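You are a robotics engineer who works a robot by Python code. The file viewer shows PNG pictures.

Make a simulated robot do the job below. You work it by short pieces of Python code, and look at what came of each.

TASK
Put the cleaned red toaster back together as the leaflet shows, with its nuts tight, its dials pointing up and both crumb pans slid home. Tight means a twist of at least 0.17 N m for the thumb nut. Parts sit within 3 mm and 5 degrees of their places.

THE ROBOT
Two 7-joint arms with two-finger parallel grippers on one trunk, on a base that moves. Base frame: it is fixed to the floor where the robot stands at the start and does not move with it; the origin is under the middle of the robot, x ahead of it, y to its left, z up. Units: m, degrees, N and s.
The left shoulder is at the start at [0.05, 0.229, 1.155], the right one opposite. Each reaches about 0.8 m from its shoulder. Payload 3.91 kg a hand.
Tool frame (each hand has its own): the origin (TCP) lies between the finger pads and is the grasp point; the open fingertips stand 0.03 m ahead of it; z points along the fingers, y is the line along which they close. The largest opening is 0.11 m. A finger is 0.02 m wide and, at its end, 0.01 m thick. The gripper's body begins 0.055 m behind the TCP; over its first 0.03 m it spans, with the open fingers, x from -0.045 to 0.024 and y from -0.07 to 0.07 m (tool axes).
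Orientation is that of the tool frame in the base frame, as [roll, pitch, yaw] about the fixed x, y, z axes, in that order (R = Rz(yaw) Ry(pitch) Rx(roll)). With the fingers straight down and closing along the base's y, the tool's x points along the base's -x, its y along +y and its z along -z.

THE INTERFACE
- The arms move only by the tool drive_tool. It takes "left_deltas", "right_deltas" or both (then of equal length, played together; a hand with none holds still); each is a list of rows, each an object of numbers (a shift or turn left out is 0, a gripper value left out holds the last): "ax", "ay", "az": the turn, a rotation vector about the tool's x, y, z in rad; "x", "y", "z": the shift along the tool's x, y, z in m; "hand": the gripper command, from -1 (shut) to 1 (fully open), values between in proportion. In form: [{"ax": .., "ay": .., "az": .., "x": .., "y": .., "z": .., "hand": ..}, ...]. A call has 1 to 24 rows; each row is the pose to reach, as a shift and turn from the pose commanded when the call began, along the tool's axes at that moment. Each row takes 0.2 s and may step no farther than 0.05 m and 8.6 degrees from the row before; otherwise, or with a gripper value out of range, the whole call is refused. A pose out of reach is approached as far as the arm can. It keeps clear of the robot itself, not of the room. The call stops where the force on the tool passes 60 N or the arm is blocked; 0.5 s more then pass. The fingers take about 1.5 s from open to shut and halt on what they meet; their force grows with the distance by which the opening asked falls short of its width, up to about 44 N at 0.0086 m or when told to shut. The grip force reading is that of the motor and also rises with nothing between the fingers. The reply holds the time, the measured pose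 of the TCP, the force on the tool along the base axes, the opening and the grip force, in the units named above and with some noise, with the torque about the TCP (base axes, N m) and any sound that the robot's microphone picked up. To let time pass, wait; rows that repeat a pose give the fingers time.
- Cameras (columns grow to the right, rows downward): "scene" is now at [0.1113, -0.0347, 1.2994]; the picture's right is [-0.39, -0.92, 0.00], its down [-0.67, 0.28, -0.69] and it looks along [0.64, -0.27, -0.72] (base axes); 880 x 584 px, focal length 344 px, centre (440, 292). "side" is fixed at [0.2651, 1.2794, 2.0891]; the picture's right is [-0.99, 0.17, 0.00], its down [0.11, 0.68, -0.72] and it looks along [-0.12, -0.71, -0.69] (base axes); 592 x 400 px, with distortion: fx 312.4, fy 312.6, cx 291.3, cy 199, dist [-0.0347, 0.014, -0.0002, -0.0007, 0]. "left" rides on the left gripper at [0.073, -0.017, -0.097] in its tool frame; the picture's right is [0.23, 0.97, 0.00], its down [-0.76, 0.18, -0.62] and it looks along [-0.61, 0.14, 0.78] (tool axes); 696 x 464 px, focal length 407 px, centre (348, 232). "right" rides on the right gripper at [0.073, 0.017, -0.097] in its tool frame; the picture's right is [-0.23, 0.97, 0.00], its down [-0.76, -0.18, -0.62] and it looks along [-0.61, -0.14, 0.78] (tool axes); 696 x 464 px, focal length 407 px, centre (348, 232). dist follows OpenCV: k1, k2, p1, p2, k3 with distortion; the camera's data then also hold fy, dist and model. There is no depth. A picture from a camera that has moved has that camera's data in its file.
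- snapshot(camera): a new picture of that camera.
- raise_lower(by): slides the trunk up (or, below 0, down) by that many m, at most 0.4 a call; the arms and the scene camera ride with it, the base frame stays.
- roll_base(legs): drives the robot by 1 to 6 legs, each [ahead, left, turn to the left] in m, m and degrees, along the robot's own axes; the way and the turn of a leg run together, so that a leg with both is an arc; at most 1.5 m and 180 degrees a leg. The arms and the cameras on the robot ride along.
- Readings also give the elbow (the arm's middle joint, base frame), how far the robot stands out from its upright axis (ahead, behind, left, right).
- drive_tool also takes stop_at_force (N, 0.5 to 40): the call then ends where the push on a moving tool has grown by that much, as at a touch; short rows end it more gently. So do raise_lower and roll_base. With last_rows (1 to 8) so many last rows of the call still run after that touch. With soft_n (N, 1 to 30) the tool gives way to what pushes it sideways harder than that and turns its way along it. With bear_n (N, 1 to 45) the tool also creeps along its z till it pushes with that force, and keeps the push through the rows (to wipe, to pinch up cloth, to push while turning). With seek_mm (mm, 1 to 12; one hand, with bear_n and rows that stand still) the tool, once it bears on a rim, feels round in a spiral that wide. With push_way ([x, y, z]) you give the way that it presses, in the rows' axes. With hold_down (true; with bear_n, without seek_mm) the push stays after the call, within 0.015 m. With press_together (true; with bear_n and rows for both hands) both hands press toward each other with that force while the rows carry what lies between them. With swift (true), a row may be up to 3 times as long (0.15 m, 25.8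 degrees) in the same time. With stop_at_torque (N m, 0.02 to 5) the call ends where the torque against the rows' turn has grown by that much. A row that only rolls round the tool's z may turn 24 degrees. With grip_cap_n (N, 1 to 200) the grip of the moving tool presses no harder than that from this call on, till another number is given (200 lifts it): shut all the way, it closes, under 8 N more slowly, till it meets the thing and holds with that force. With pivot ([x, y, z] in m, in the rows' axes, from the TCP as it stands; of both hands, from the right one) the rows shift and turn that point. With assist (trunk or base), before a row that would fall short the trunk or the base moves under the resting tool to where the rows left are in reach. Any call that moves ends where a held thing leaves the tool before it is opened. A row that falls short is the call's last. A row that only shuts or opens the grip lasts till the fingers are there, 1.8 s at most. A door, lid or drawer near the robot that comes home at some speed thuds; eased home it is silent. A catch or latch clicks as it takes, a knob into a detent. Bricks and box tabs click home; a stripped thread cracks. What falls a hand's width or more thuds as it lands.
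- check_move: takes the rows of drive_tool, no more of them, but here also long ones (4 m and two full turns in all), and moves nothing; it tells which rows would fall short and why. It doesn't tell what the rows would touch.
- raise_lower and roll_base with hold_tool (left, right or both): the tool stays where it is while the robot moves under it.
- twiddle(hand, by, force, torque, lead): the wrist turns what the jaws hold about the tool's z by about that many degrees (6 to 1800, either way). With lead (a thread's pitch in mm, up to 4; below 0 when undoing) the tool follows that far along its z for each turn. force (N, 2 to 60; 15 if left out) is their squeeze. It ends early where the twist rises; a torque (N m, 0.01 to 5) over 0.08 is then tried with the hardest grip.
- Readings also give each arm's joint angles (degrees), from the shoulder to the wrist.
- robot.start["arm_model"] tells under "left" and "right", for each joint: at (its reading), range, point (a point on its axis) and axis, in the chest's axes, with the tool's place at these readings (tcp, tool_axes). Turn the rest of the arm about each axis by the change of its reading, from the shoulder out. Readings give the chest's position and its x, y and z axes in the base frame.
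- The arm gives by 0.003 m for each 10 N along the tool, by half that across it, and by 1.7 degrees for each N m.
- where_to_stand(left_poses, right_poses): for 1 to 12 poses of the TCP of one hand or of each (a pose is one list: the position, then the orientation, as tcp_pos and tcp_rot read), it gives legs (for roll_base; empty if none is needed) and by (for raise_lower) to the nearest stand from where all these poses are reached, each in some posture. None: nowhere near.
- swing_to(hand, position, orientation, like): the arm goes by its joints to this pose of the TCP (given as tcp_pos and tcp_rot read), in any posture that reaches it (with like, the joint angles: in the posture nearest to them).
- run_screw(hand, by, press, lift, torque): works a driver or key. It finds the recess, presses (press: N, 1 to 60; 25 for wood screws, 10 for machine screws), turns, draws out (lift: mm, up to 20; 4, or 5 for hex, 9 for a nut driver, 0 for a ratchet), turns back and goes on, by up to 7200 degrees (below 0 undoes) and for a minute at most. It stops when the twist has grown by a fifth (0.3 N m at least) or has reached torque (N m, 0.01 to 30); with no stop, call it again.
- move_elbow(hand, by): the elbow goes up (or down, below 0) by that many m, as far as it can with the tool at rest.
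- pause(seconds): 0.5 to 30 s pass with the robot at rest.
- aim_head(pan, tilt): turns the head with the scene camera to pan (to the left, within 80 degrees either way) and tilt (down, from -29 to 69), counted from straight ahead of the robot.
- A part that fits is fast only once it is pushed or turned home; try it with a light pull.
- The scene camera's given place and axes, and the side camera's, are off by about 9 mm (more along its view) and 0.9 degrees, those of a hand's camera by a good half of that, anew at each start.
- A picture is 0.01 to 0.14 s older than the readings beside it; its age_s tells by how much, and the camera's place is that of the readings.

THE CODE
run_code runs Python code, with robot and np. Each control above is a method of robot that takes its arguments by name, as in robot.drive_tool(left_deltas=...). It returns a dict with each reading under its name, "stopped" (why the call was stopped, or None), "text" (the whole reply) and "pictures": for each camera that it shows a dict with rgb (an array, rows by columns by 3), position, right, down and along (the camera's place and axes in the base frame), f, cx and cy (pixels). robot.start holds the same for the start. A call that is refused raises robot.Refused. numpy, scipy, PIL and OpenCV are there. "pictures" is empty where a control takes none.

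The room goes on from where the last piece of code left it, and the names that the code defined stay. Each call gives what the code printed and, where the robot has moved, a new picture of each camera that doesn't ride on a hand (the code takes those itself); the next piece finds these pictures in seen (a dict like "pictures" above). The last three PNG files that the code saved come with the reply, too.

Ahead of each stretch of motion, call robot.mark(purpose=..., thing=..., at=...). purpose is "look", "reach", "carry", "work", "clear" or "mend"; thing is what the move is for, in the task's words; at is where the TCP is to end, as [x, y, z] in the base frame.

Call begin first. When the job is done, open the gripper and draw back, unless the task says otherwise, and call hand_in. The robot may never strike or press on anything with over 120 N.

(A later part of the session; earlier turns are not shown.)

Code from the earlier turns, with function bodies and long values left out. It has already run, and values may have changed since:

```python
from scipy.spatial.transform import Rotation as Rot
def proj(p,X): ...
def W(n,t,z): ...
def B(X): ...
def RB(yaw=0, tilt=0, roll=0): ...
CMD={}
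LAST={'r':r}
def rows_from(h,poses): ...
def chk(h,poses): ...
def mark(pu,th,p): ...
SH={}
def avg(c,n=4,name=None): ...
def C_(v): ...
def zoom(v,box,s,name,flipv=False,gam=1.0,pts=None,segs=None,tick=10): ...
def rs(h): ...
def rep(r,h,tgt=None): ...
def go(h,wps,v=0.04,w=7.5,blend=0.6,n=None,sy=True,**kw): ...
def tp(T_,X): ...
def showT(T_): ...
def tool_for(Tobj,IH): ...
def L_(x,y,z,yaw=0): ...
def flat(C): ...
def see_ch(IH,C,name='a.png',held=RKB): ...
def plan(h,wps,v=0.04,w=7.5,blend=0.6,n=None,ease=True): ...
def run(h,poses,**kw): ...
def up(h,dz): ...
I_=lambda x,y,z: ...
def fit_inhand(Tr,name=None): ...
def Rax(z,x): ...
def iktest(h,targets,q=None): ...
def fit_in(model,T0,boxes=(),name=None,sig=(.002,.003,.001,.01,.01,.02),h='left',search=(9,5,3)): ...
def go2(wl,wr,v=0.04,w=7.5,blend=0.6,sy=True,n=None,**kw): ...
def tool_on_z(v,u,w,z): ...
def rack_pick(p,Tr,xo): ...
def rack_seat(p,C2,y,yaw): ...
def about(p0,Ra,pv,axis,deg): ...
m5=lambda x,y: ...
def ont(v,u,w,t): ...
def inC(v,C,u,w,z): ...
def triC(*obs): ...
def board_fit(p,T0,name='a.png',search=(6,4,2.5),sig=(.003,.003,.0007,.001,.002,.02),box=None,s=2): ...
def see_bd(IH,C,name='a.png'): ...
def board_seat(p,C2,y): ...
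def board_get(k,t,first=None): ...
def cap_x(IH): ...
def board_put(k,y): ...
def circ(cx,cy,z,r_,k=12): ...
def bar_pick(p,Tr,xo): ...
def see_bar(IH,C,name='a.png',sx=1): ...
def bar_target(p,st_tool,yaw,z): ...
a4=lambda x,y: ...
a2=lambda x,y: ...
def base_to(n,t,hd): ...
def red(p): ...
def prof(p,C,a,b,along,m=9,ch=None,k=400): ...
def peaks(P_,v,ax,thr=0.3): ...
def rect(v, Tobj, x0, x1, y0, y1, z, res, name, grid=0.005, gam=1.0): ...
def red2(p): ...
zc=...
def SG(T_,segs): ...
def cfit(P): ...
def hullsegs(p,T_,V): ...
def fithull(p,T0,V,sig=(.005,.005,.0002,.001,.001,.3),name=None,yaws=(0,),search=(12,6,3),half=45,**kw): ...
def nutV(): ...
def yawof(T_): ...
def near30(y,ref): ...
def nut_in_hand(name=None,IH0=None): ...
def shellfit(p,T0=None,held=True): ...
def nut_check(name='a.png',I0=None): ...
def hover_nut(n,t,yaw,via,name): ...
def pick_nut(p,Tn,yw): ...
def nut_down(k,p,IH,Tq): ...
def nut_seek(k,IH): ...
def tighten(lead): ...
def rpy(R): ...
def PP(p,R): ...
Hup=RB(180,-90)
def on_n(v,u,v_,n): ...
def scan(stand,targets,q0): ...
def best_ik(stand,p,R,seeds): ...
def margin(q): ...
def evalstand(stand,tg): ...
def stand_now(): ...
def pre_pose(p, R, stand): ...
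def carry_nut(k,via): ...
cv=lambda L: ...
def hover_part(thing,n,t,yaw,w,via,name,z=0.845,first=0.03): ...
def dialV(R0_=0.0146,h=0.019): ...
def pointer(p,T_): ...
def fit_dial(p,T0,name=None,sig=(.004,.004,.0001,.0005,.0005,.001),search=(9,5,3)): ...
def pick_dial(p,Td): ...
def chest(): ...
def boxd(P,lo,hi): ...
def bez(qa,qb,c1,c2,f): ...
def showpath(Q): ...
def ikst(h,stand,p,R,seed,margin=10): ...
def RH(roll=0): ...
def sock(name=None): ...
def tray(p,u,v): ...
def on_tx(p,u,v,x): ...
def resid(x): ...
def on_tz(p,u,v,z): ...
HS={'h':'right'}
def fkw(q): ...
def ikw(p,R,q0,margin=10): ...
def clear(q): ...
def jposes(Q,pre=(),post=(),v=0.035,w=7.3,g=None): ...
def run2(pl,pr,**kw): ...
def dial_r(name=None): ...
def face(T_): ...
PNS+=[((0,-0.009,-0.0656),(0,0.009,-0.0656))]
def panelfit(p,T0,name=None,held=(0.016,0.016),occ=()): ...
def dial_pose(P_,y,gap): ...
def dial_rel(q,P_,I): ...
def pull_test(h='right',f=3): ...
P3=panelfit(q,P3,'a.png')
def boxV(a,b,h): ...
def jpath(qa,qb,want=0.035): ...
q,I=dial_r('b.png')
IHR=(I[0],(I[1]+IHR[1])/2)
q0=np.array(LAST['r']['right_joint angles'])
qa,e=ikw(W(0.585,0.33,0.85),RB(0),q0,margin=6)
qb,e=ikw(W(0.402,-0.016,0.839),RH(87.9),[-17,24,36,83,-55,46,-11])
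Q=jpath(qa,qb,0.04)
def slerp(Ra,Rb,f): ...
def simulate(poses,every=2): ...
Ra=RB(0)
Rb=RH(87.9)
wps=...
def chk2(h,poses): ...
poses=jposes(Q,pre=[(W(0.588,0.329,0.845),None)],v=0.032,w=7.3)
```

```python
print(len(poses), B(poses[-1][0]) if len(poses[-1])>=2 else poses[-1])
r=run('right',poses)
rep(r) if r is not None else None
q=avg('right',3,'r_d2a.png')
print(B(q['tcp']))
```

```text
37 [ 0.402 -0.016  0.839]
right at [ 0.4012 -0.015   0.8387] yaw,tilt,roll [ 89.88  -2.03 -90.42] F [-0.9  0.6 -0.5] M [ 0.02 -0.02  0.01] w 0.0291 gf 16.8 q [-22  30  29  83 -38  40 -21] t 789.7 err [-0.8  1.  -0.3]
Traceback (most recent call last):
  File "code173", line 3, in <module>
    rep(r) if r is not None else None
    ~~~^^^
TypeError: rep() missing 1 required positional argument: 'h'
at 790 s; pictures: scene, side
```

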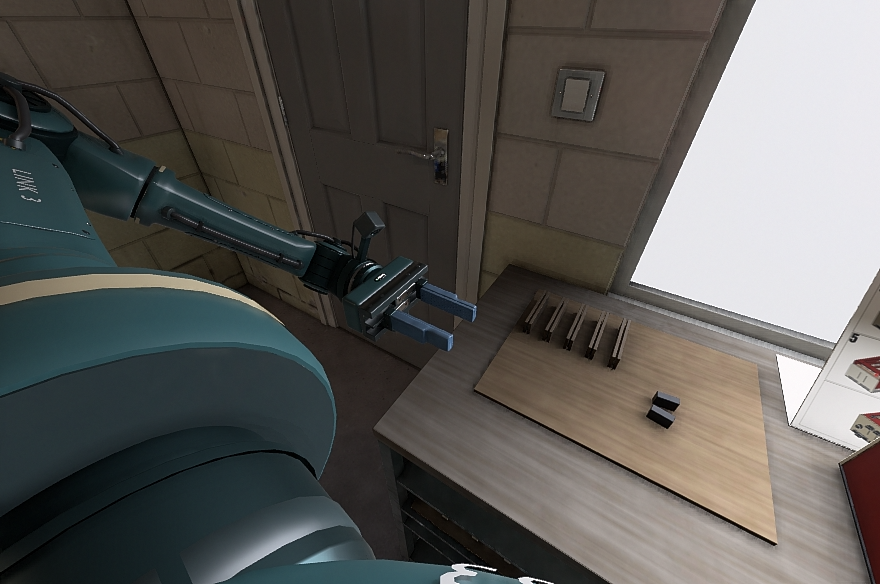

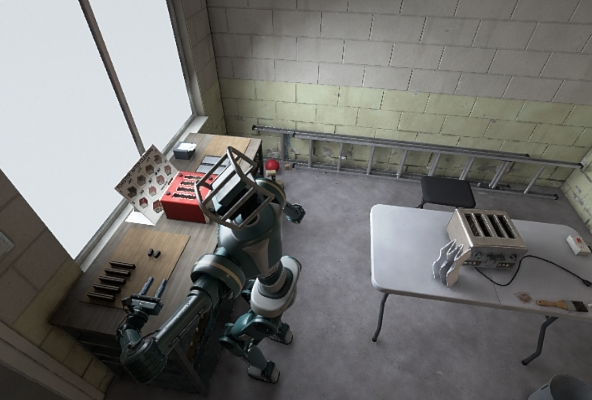

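```python
q=avg('right',3,'r_d2a.png')
print(B(q['tcp']))
P=panelfit(q,P3,'a.png'); dial_rel(q,P,IHR)
showT(P)
import inspect
```

```text
[ 0.4012 -0.015   0.8387]
fit [0.4865 0.0719 0.839 ] rx,ry,yaw [-0.23 -0.03  1.32] n 133 med px 0.25 sd [0.15 0.06 0.12]
dial gap 0.0561 y -0.0841 z -0.0004 pointer deg -0.3
at 790 s; pictures: a.png
```

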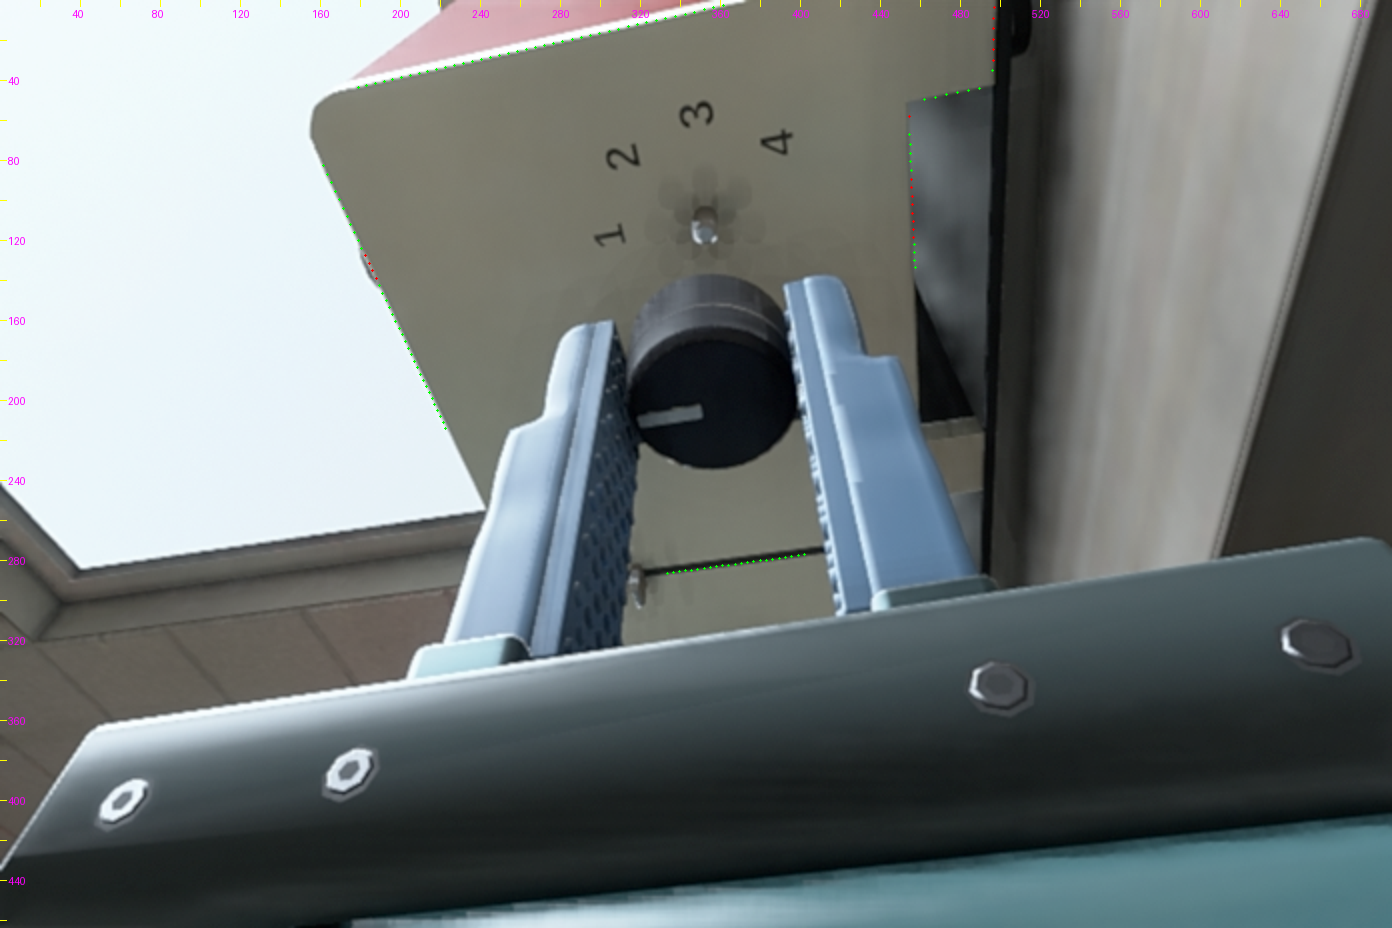

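```python
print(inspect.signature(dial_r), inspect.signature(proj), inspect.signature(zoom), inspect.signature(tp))
old=IHR
showT(IHR)
for x in (0,-0.0105):
    X=tp(P,np.array([x,-0.0874,0]))
    print(x, X)
print(q.keys())
try:
    print(proj(q,tp(P,np.array([-0.0105,-0.0874,0]))), proj(q,W(*tp(P,np.array([-0.0105,-0.0874,0])))))
except Exception as e: print(e)
```

```text
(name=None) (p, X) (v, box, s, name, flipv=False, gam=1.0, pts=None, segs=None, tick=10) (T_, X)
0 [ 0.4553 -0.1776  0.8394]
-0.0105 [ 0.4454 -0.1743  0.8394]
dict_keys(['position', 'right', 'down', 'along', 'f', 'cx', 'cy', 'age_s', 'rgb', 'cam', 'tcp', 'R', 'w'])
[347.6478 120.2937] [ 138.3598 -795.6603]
at 790 s; pictures: none, as the robot has not moved
```

```python
pts=[tp(P,np.array([x,-0.0874,0])) for x in (0,-0.0105)]
zoom(q,(310,80,400,150),10,'a.png',pts=pts)
res=dial_r('b.png')
print(res if not isinstance(res,tuple) else [type(x) for x in res])
print(old)
print(IHR)
print(PNS)
```

```text
hull [ 0.4137 -0.0133  0.839 ] rx,ry,yaw [ 175.68  -89.36 -175.56] 1.47
pointer axis 1.2 centroid 6.3 0.0069
in hand [-0.0017 -0.0003  0.0125] -89.1
[<class 'dict'>, <class 'tuple'>]
(array([[ 0.0363, -0.9993,  0.0039],
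       [-0.9993, -0.0363,  0.0038],
       [-0.0036, -0.004 , -1.    ]]), array([-0.0011, -0.0002,  0.0112]))
(array([[ 0.0363, -0.9993,  0.0039],
       [-0.9993, -0.0363,  0.0038],
       [-0.0036, -0.004 , -1.    ]]), array([-0.0011, -0.0002,  0.0112]))
[((0, -0.118, 0.0843), (0, 0.118, 0.0843)), ((0, -0.131, -0.063), (0, -0.131, 0.07)), ((0, -0.013, -0.0478), (0, -0.103, -0.0478)), ((0, -0.107, -0.0656), (0, -0.129, -0.0656)), ((0, -0.0287, -0.019), (0, -0.0287, 0.036)), ((0, -0.0287, 0.049), (0, -0.0287, 0.053)), ((0, -0.0253, -0.019), (0, -0.0253, 0.036)), ((0, -0.0253, 0.049), (0, -0.0253, 0.053)), ((0, -0.028, 0.054), (0, -0.026, 0.054)), ((0, -0.1049, -0.064), (0, -0.1049, -0.05)), ((0, -0.0112, -0.064), (0, -0.0112, -0.05)), ((0, 0.131, -0.063), (0, 0.131, 0.07)), ((0, 0.013, -0.0478), (0, 0.103, -0.0478)), ((0, 0.107, -0.0656), (0, 0.129, -0.0656)), ((0, 0.0253, -0.019), (0, 0.0253, 0.036)), ((0, 0.0253, 0.049), (0, 0.0253, 0.053)), ((0, 0.0287, -0.019), (0, 0.0287, 0.036)), ((0, 0.0287, 0.049), (0, 0.0287, 0.053)), ((0, 0.026, 0.054), (0, 0.028, 0.054)), ((0, 0.1049, -0.064), (0, 0.1049, -0.05)), ((0, 0.0112, -0.064), (0, 0.0112, -0.05)), ((0, -0.009, -0.0656), (0, 0.009, -0.0656))]
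at 790 s; pictures: a.png, b.png
```

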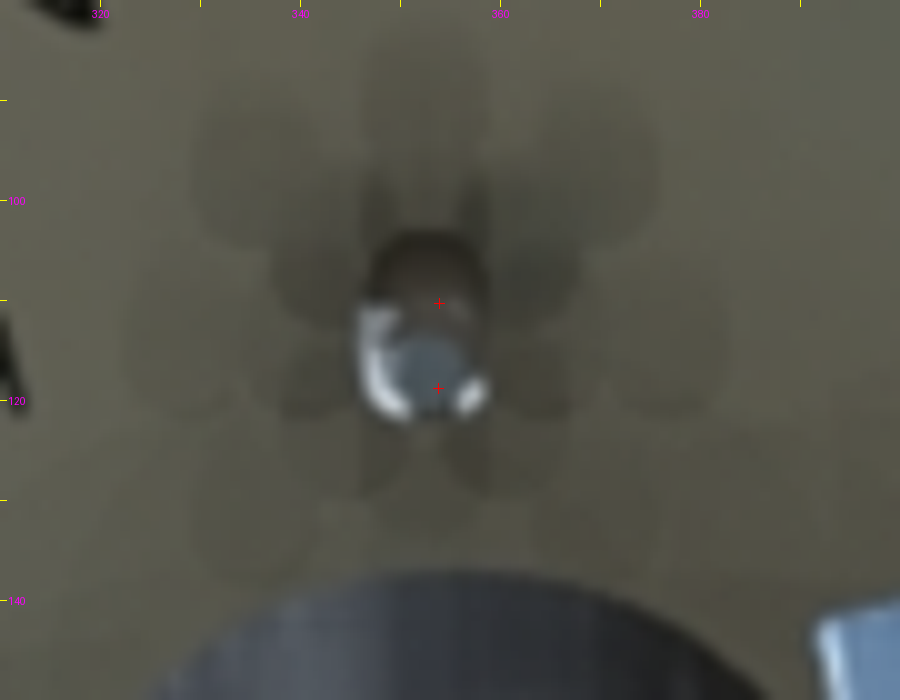

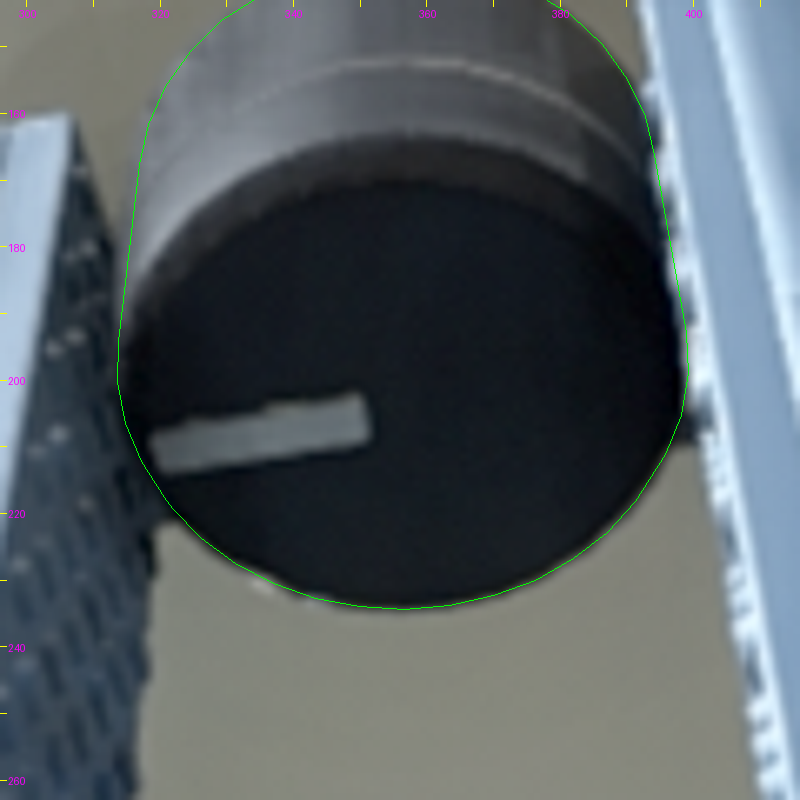

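```python
CMD['right']=(q['tcp'],q['R'])
tg=tool_for(dial_pose(P,-0.0877,0.0145),IHR)
r=go('right',[tg],v=0.02,sy=False,stop_at_force=3)
q=avg('right',3,'r_d2b.png')
P=panelfit(q,P,'a.png'); dial_rel(q,P,IHR)
```

```text
right at [ 0.443  -0.0185  0.8387] yaw,tilt,roll [ 91.22  -2.61 -89.53] F [-0.5 -0.2 -0.1] M [0.   0.02 0.03] w 0.0291 gf 16.7 q [-14  32  24  78 -42  39 -19] t 791.9 err [ 0.2 -0.6 -1.1]
fit [0.4864 0.0727 0.8365] rx,ry,yaw [-1.02 -0.35  0.78] n 145 med px 0.52 sd [0.13 0.07 0.12]
dial gap 0.0134 y -0.0894 z 0.0008 pointer deg -0.5
at 792 s; pictures: scene, side, a.png
```

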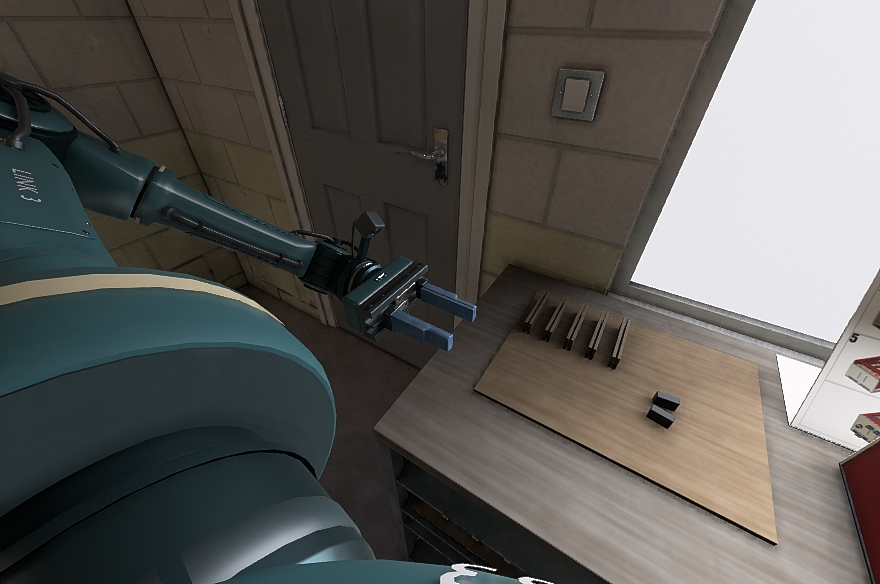

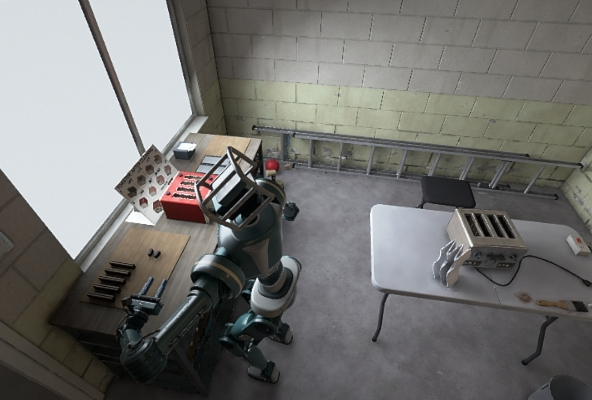

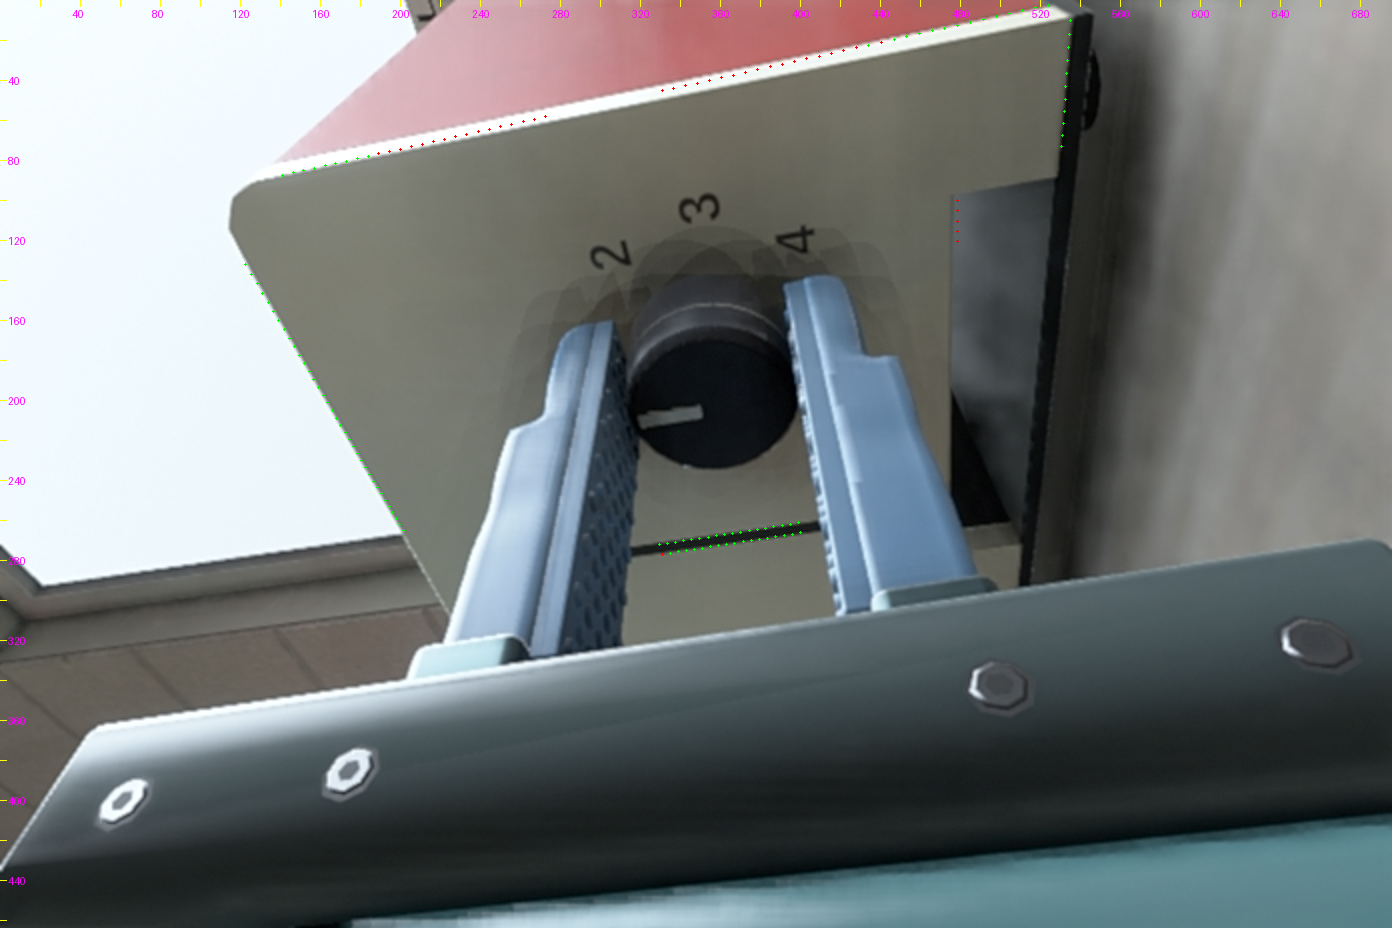

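```python
print(list(SH.keys())[-6:])
qa=SH['r_d2a.png'] if 'r_d2a.png' in SH else None
Ph=panelfit(qa,P3,'b.png')
import cv2
from PIL import Image
def rectP(v,P_,y0,y1,z0,z1,res=0.0001,x=0.0):
    c=C_(v)
    ys=np.arange(y1,y0,-res); zs=np.arange(z1,z0,-res)
    Y,Zz=np.meshgrid(ys,zs)
    X=np.stack([np.full_like(Y,x),Y,Zz],-1).reshape(-1,3)@P_[0].T+P_[1]
    d=X-np.array(c['position']); zc=d@np.array(c['along'])
    u=c['cx']+c['f']*(d@np.array(c['right']))/zc; w=c['cy']+c['f']*(d@np.array(c['down']))/zc
    return cv2.remap(np.asarray(v['rgb']).astype(np.float32),u.reshape(Y.shape).astype(np.float32),w.reshape(Y.shape).astype(np.float32),cv2.INTER_CUBIC)
print(proj(C_(qa),tp(Ph,np.array([-0.0105,-0.0874,0]))))
A=rectP(qa,Ph,-0.14,-0.07,-0.07,0.04); Bq=rectP(q,Ph,-0.14,-0.07,-0.07,0.04)
Image.fromarray(np.clip(np.hstack([A,Bq])*1.3,0,255).astype(np.uint8)).save('a.png')
```

```text
['hr5', 'pd2', 'pd3', 'd1', 'r_d2a.png', 'r_d2b.png']
fit [0.4865 0.0719 0.839 ] rx,ry,yaw [-0.23 -0.03  1.32] n 133 med px 0.25 sd [0.15 0.06 0.12]
[353.865  118.8118]
at 792 s; pictures: b.png, a.png
```

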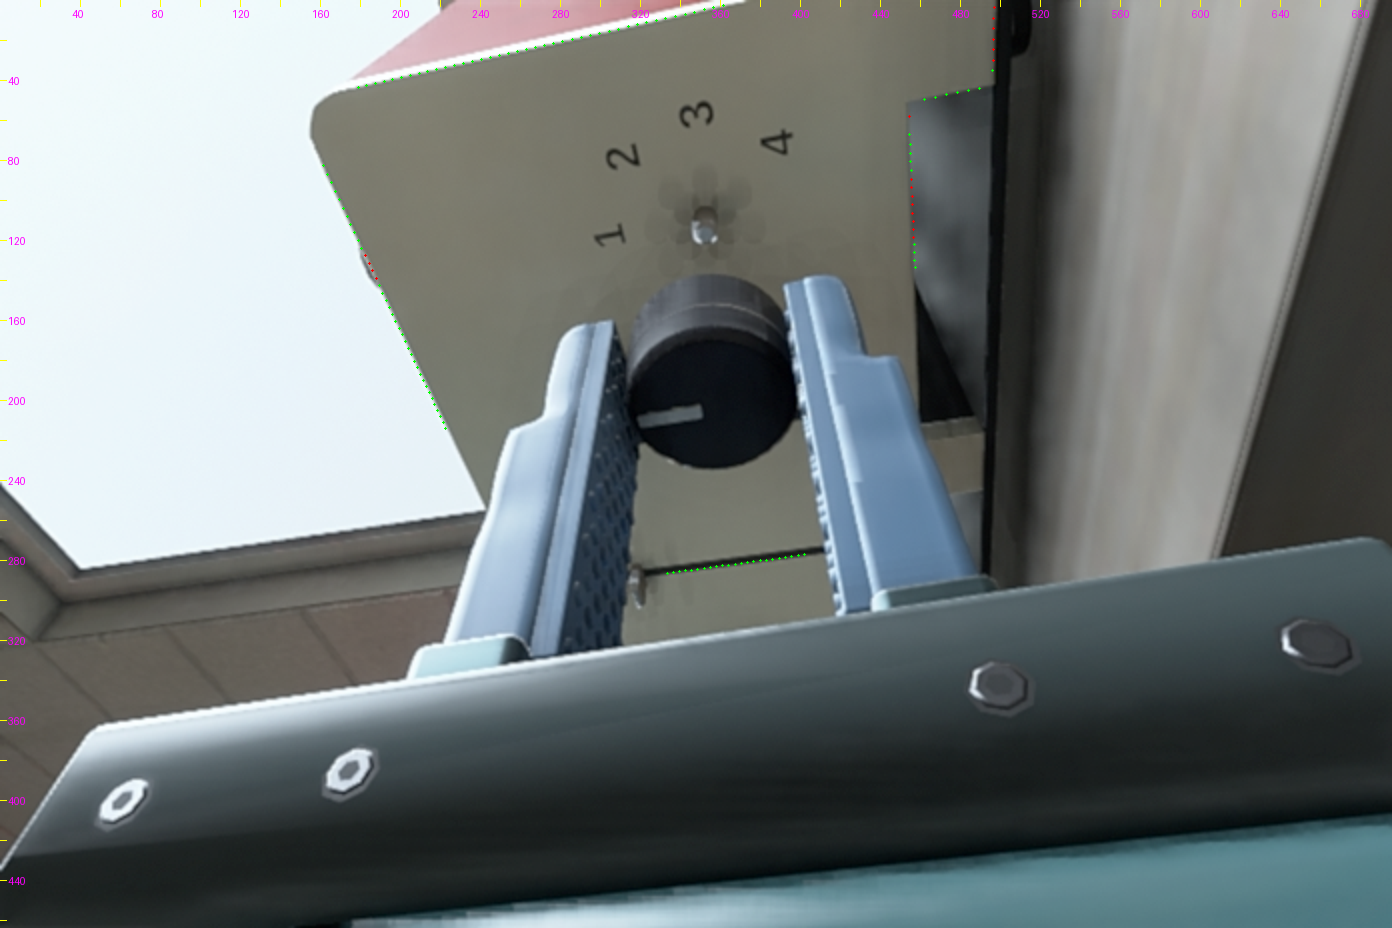

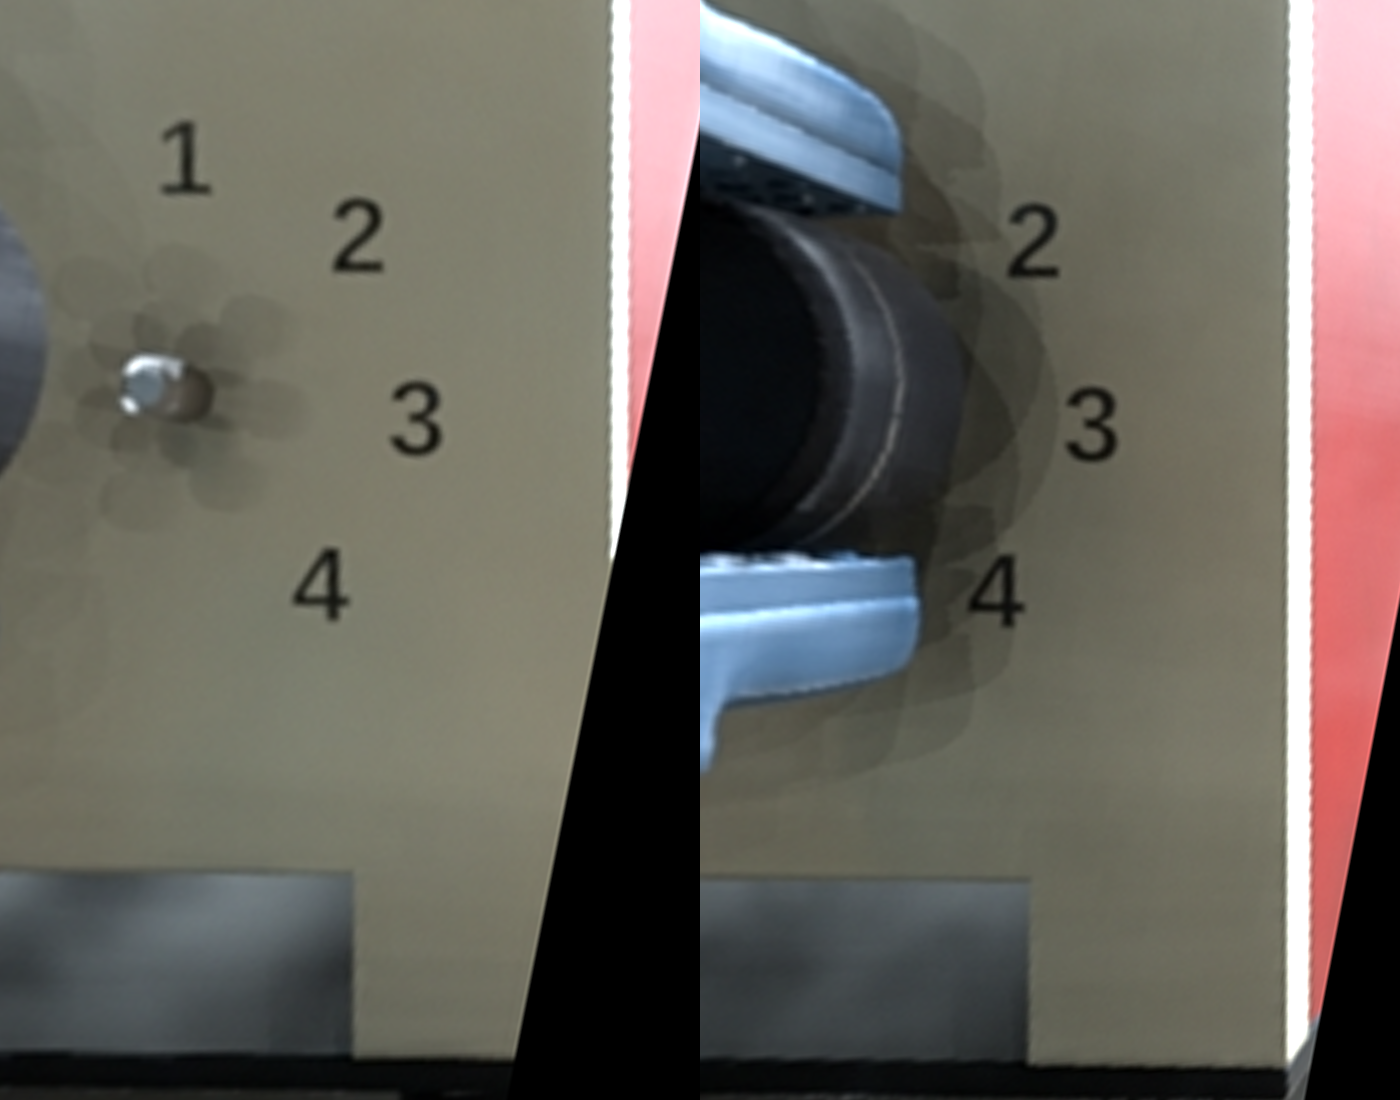

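```python
from scipy.optimize import least_squares
from scipy.spatial.transform import Rotation as Rot
def match(A,Bq,cx,cy,h=55,s=45):
    a=cv2.cvtColor(A,cv2.COLOR_RGB2GRAY); b=cv2.cvtColor(Bq,cv2.COLOR_RGB2GRAY)
    t=a[cy-h:cy+h,cx-h:cx+h]; y0=max(cy-h-s,0); x0=max(cx-h-s,0)
    w=b[y0:cy+h+s,x0:cx+h+s]
    m=cv2.matchTemplate(w,t,cv2.TM_CCOEFF_NORMED); _,mx,_,l=cv2.minMaxLoc(m)
    return (x0+l[0]+h,y0+l[1]+h,mx)
F=[(358,236,42),(416,420,42),(322,585,36),(353,873,50),(353,1052,30)]
M=[match(A,Bq,*f) for f in F]; print(M)
def pp(c,r): return np.array([0,-0.07-c*1e-4,0.04-r*1e-4])
cq=C_(q)
obs=[proj(cq,tp(Ph,pp(m[0],m[1]))) for m in M]; mod=[pp(f[0],f[1]) for f in F]
piv=np.array([0,-0.0885,0.0007])
def Tof(x):
    R=Ph[0]@Rot.from_rotvec(x[3:]).as_matrix(); return (R,tp(Ph,piv+x[:3])-R@piv)
def resf(x):
    T_=Tof(x); return np.concatenate([np.concatenate([proj(cq,tp(T_,m))-o for m,o in zip(mod,obs)])/0.3,x[3:]/np.radians(0.5),x[:3]/0.002])
s=least_squares(resf,np.zeros(6)); print(s.x[:3]*1000,np.degrees(s.x[3:]),np.round(s.fun,2))
P=Tof(s.x); dial_rel(q,P,IHR)
```

```text
[(333, 242, 0.9588916897773743), (391, 426, 0.974216639995575), (297, 591, 0.9008529782295227), (327, 917, 0.8680378198623657), (328, 1059, 0.9916672110557556)]
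[-4.4635  0.6408 -1.0223] [ 0.8419 -2.0181 -0.3315] [ -2.28   0.72   4.28  -2.03   7.49  -0.31 -22.7    3.64  13.18  -2.07   1.68  -4.04  -0.66  -2.23   0.32  -0.51]
dial gap 0.0098 y -0.0891 z 0.0014 pointer deg 1.2
at 792 s; pictures: none, as the robot has not moved
```

```python
def match(A,Bq,cx,cy,h,dx,dy,s=8):
    a=cv2.cvtColor(A,cv2.COLOR_RGB2GRAY); b=cv2.cvtColor(Bq,cv2.COLOR_RGB2GRAY)
    t=a[cy-h:cy+h,cx-h:cx+h]; y0=cy+dy-h-s; x0=cx+dx-h-s
    w=b[y0:cy+dy+h+s,x0:cx+dx+h+s]
    m=cv2.matchTemplate(w,t,cv2.TM_CCOEFF_NORMED); _,mx,_,l=cv2.minMaxLoc(m)
    return (x0+l[0]+h,y0+l[1]+h,round(mx,2))
F=[(358,236,42),(416,420,42),(322,585,36),(353,873,25),(353,1056,20)]
M=[match(A,Bq,*f,-24,7) for f in F]; print(M)
obs=[proj(cq,tp(Ph,pp(m[0],m[1]))) for m in M]; mod=[pp(f[0],f[1]) for f in F]
s=least_squares(resf,np.zeros(6)); print(s.x[:3]*1000,np.degrees(s.x[3:]),np.round(s.fun,2))
P=Tof(s.x); dial_rel(q,P,IHR)
```

```text
[(333, 242, 0.96), (391, 426, 0.97), (297, 591, 0.9), (330, 877, 0.75), (328, 1063, 0.99)]
[ 0.113   2.5294 -0.6045] [-0.1174  0.1496  0.0096] [-0.02 -0.03 -0.35 -0.09 -0.28 -0.28  1.6   0.91 -0.98 -0.57 -0.23  0.3   0.02  0.06  1.26 -0.3 ]
dial gap 0.0144 y -0.0908 z -0.0002 pointer deg 0.2
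at 792 s; pictures: none, as the robot has not moved
```

```python
Pd=(P[0],tp(P,np.array([0,0,0.0005])))
CMD['right']=(q['tcp'],q['R'])
tg1=tool_for(dial_pose(Pd,-0.0885,0.0125),IHR); tg2=tool_for(dial_pose(Pd,-0.0885,0.0),IHR)
print(tg1, tg2)
mark('work','dial',tg2[0] if len(np.shape(tg2[0]))==1 else tg2[1])
r=go('right',[tg1,tg2],v=0.003,sy=False,stop_at_force=4)
print(r['text'][:600] if isinstance(r,dict) else r)
def regP(q,guess=(-24,7)):
    Bq=rectP(q,Ph,-0.14,-0.07,-0.07,0.04)
    return Bq
q=avg('right',3,'r_d2c.png')
Bq=rectP(q,Ph,-0.14,-0.07,-0.07,0.04)
Image.fromarray(np.clip(np.hstack([A,Bq])*1.3,0,255).astype(np.uint8)).save('a.png')
dial_rel(q,P,IHR)
```

```text
(array([ 0.414 , -0.1637,  0.8398]), array([[-0.3151, -0.0187,  0.9489],
       [-0.9481, -0.0384, -0.3156],
       [ 0.0423, -0.9991, -0.0057]])) (array([ 0.4259, -0.1676,  0.8397]), array([[-0.3151, -0.0187,  0.9489],
       [-0.9481, -0.0384, -0.3156],
       [ 0.0423, -0.9991, -0.0057]]))
right at [ 0.4562 -0.0168  0.8382] yaw,tilt,roll [ 90.67  -2.35 -89.65] F [ 1.6 -2.9 -2.8] M [-0.03  0.03 -0.07] w 0.0291 gf 16.5 q [-12  32  22  77 -42  37 -18] t 793.9 err [-1.1 -1.  -1.5]
  > heard: snap
  > stopped in row 6 (right hand): the force on the tool changed by as much as was asked; the commanded pose now lies on the row's line, as far along as the tool got
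clock: 793.9
left_tcp_pos: [0.6669, 0.5714, 1.0417]
left_tcp_rot: [113.0, -89.8, -42.8]
left_force: [0.1, 0.1, 0.5]
left_moment: [-0.03, 0.03, 0.03]
left_grip_width: 0.0444
left_finger_force: 0.1
left_joint angles: [-4.6, 106.2, -33.3, 119.5, 21.5, 63.5, -136.5]
left_elbow: [0.5869, 0.9264, 1.2385]
right_tcp_pos: [0.4249, -0.1677, 0.8374]
right_tcp_rot: [-90.4, -2.4, -108.8]
right_force: [0.5, -3.3, -2.8]
right_moment: [-0.02, 0.04, -0.07]
right_grip_width: 0.0291
right_finger_force: 16.5
right_joint angles: [-11.9, 32.5, 22.2, 77.4, -42.2, 37.0, -18.5]
right_elbow: [0.0858, 0.1373, 0.9085]
ri
dial gap 0.0012 y -0.0896 z -0.0006 pointer deg -0.1
at 794 s; pictures: scene, side, a.png
```

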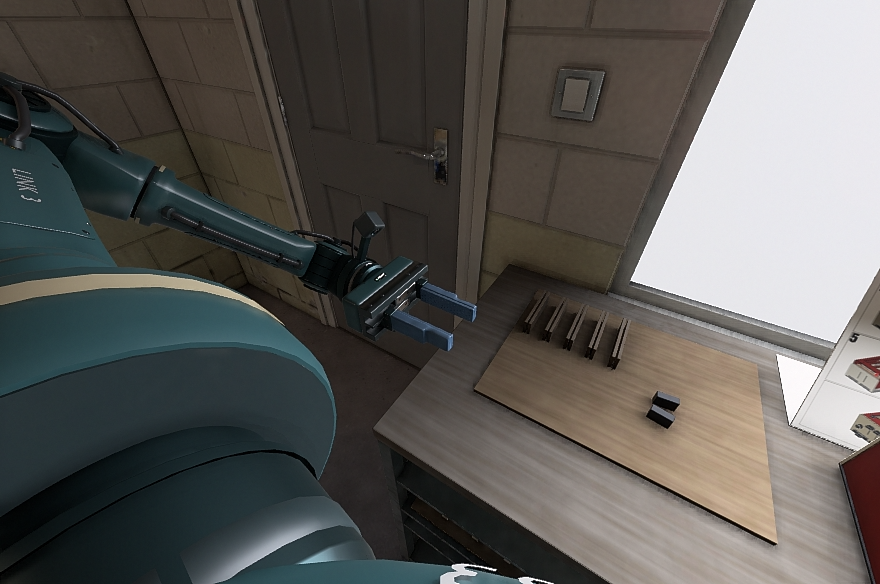

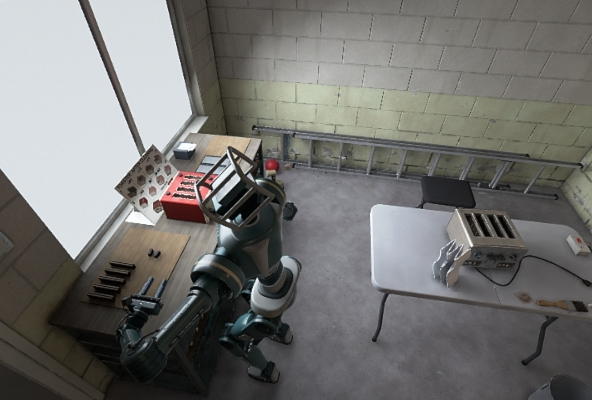

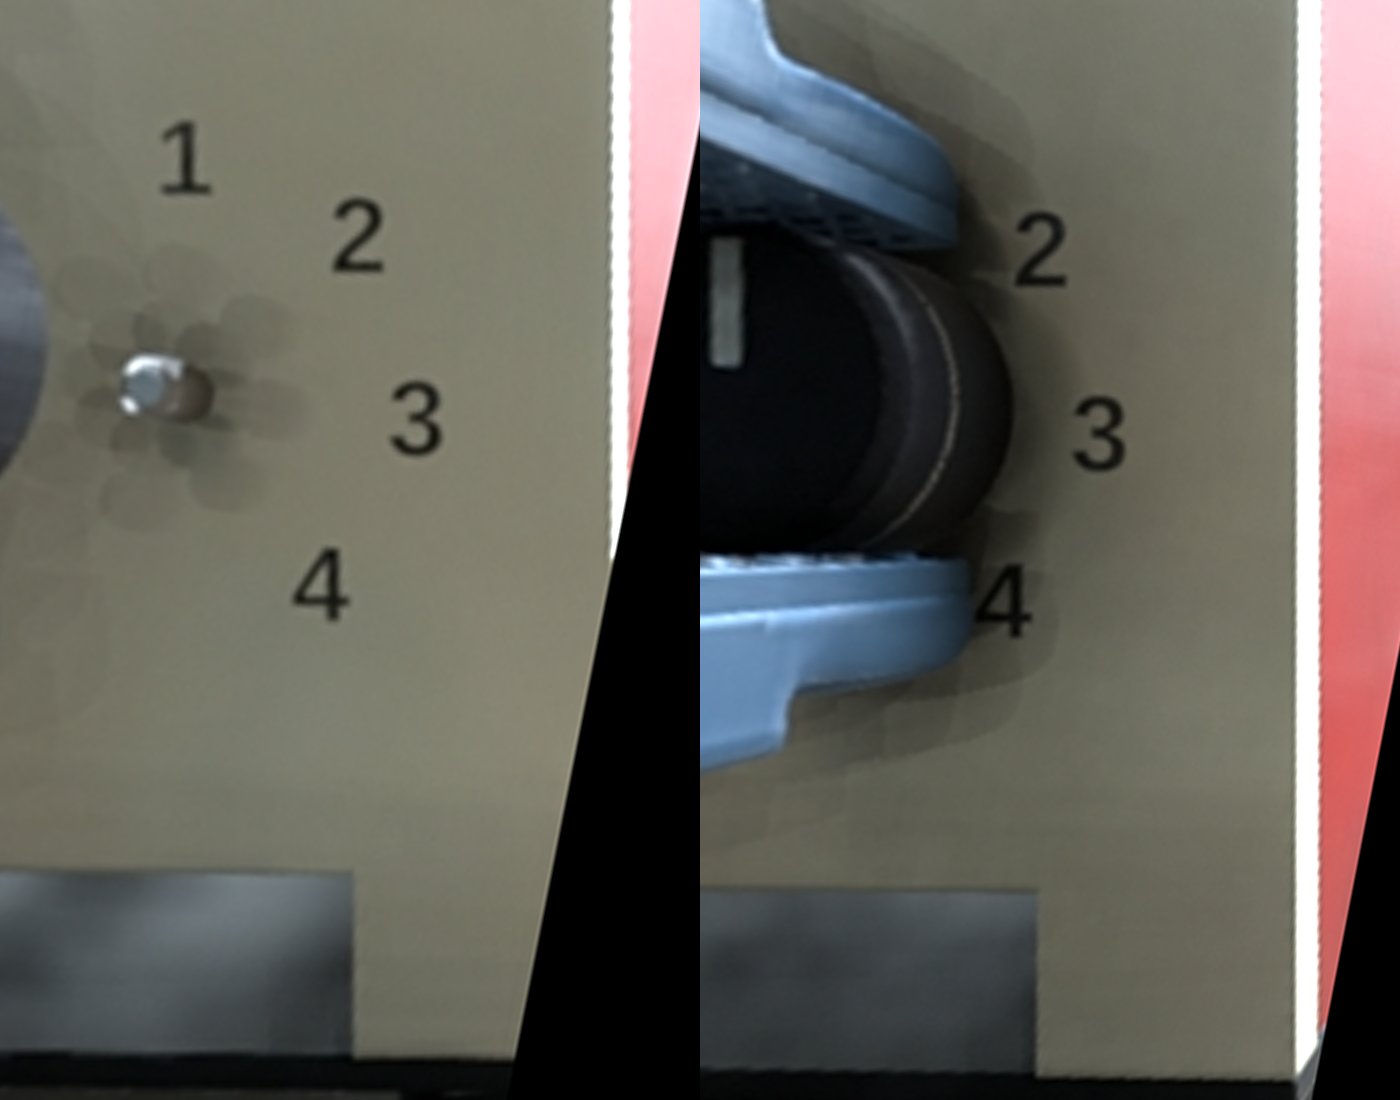

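```python
pull_test()
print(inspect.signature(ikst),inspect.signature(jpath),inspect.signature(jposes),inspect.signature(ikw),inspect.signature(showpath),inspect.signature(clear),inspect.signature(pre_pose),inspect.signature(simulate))
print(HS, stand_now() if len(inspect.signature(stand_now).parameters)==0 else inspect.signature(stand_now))
```

```text
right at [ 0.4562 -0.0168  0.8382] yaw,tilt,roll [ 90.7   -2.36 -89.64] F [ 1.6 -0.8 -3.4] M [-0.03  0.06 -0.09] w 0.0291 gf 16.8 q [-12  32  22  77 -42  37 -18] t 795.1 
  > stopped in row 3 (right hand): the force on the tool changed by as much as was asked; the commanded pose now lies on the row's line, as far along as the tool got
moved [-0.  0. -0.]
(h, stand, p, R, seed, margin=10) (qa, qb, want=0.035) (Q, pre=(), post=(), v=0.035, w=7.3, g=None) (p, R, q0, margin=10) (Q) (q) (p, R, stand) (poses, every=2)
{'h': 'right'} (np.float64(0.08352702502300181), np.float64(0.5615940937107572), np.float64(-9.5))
at 795 s; pictures: scene, side
```

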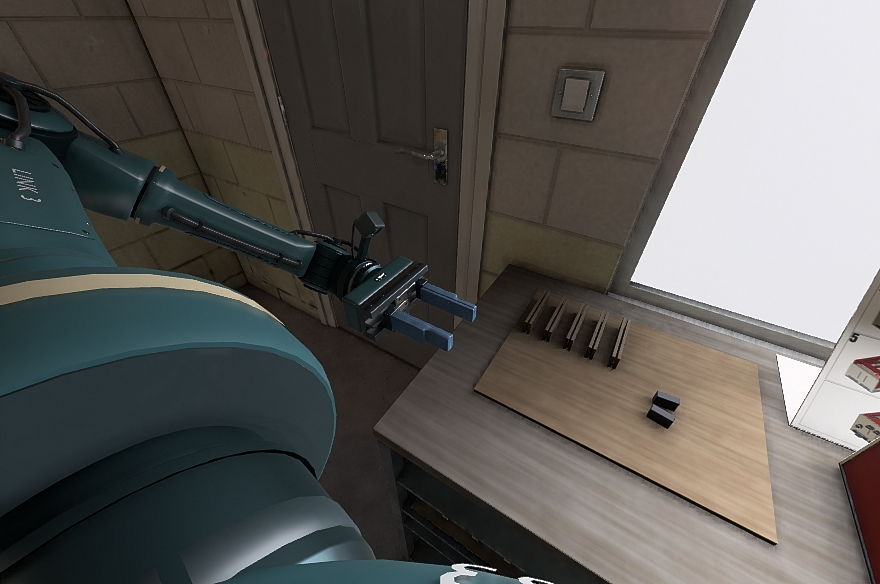

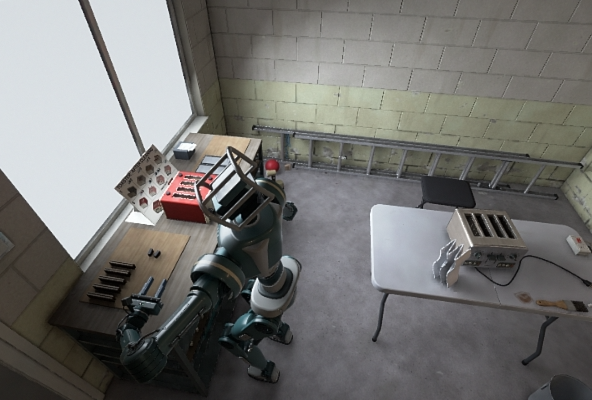

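```python
r=LAST['r']; qn=np.array(r['right_joint angles']); print(qn, r['chest_pos'] if 'chest_pos' in r else [k for k in r.keys()])
print(robot.start['arm_model']['right'].keys() if hasattr(robot.start['arm_model']['right'],'keys') else '')
for j in robot.start['arm_model']['right']['joints']: print(j['range'],end=' ')
print()
zc=1.16
for st in [(0.083,0.562,10,zc),(0.083,0.562,15,zc),(0.09,0.55,13,zc),(0.11,0.52,10,zc),(0.11,0.50,5,zc)]:
    print(st)
    for nm,p,R,seed in [('k1 y0',W(0.708,0.45,0.80),RB(5),[-60,10,40,60,-60,40,-140]),('k1 y180',W(0.708,0.45,0.80),RB(185),[-60,10,40,60,-60,40,45]),('k1 y90',W(0.708,0.45,0.80),RB(95),[-60,10,40,60,-60,40,-45]),('k1 y-90',W(0.708,0.45,0.80),RB(-85),[-60,10,40,60,-60,40,135]),
        ('mR up',W(0.456,0.045,0.882),Hup,[-42,3,52,112,-49,31,-99]),('mL up',W(0.456,0.099,0.882),Hup,[-42,3,52,112,-49,31,-99]),('mR 90',W(0.456,0.045,0.882),RH(90),[-22,30,29,83,-38,40,-21]),('mL 90',W(0.456,0.099,0.882),RH(90),[-22,30,29,83,-38,40,-21]),('hovL 90',W(0.40,0.099,0.882),RH(90),[-22,30,29,83,-38,40,-21])]:
        o=ikst('right',st,p,R,np.array(seed,float))
        print('  ',nm,[np.round(x,3) if np.size(x)<3 else np.round(x) for x in o] if isinstance(o,tuple) else o)
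```

```text
[-11.9  32.5  22.2  77.4 -42.2  37.  -18.5] ['stopped', 'text', 'clock', 'left_tcp_pos', 'left_tcp_rot', 'left_force', 'left_moment', 'left_grip_width', 'left_finger_force', 'left_joint angles', 'left_elbow', 'right_tcp_pos', 'right_tcp_rot', 'right_force', 'right_moment', 'right_grip_width', 'right_finger_force', 'right_joint angles', 'right_elbow', "right joints allow a turn about the tool's z of", 'trunk travel left (down, up)', 'robot x, y, heading', 'stands out', 'chest position', 'chest axes', 'head pan, tilt', 'stopped in row 3 (right hand)', 'pictures']
dict_keys(['at', 'range', 'point', 'axis', 'slides', 'tcp', 'tool_axes'])
Traceback (most recent call last):
  File "code183", line 3, in <module>
    for j in robot.start['arm_model']['right']['joints']: print(j['range'],end=' ')
             ~~~~~~~~~~~~~~~~~~~~~~~~~~~~~~~~~^^^^^^^^^^
KeyError: 'joints'
at 795 s; pictures: none, as the robot has not moved
```

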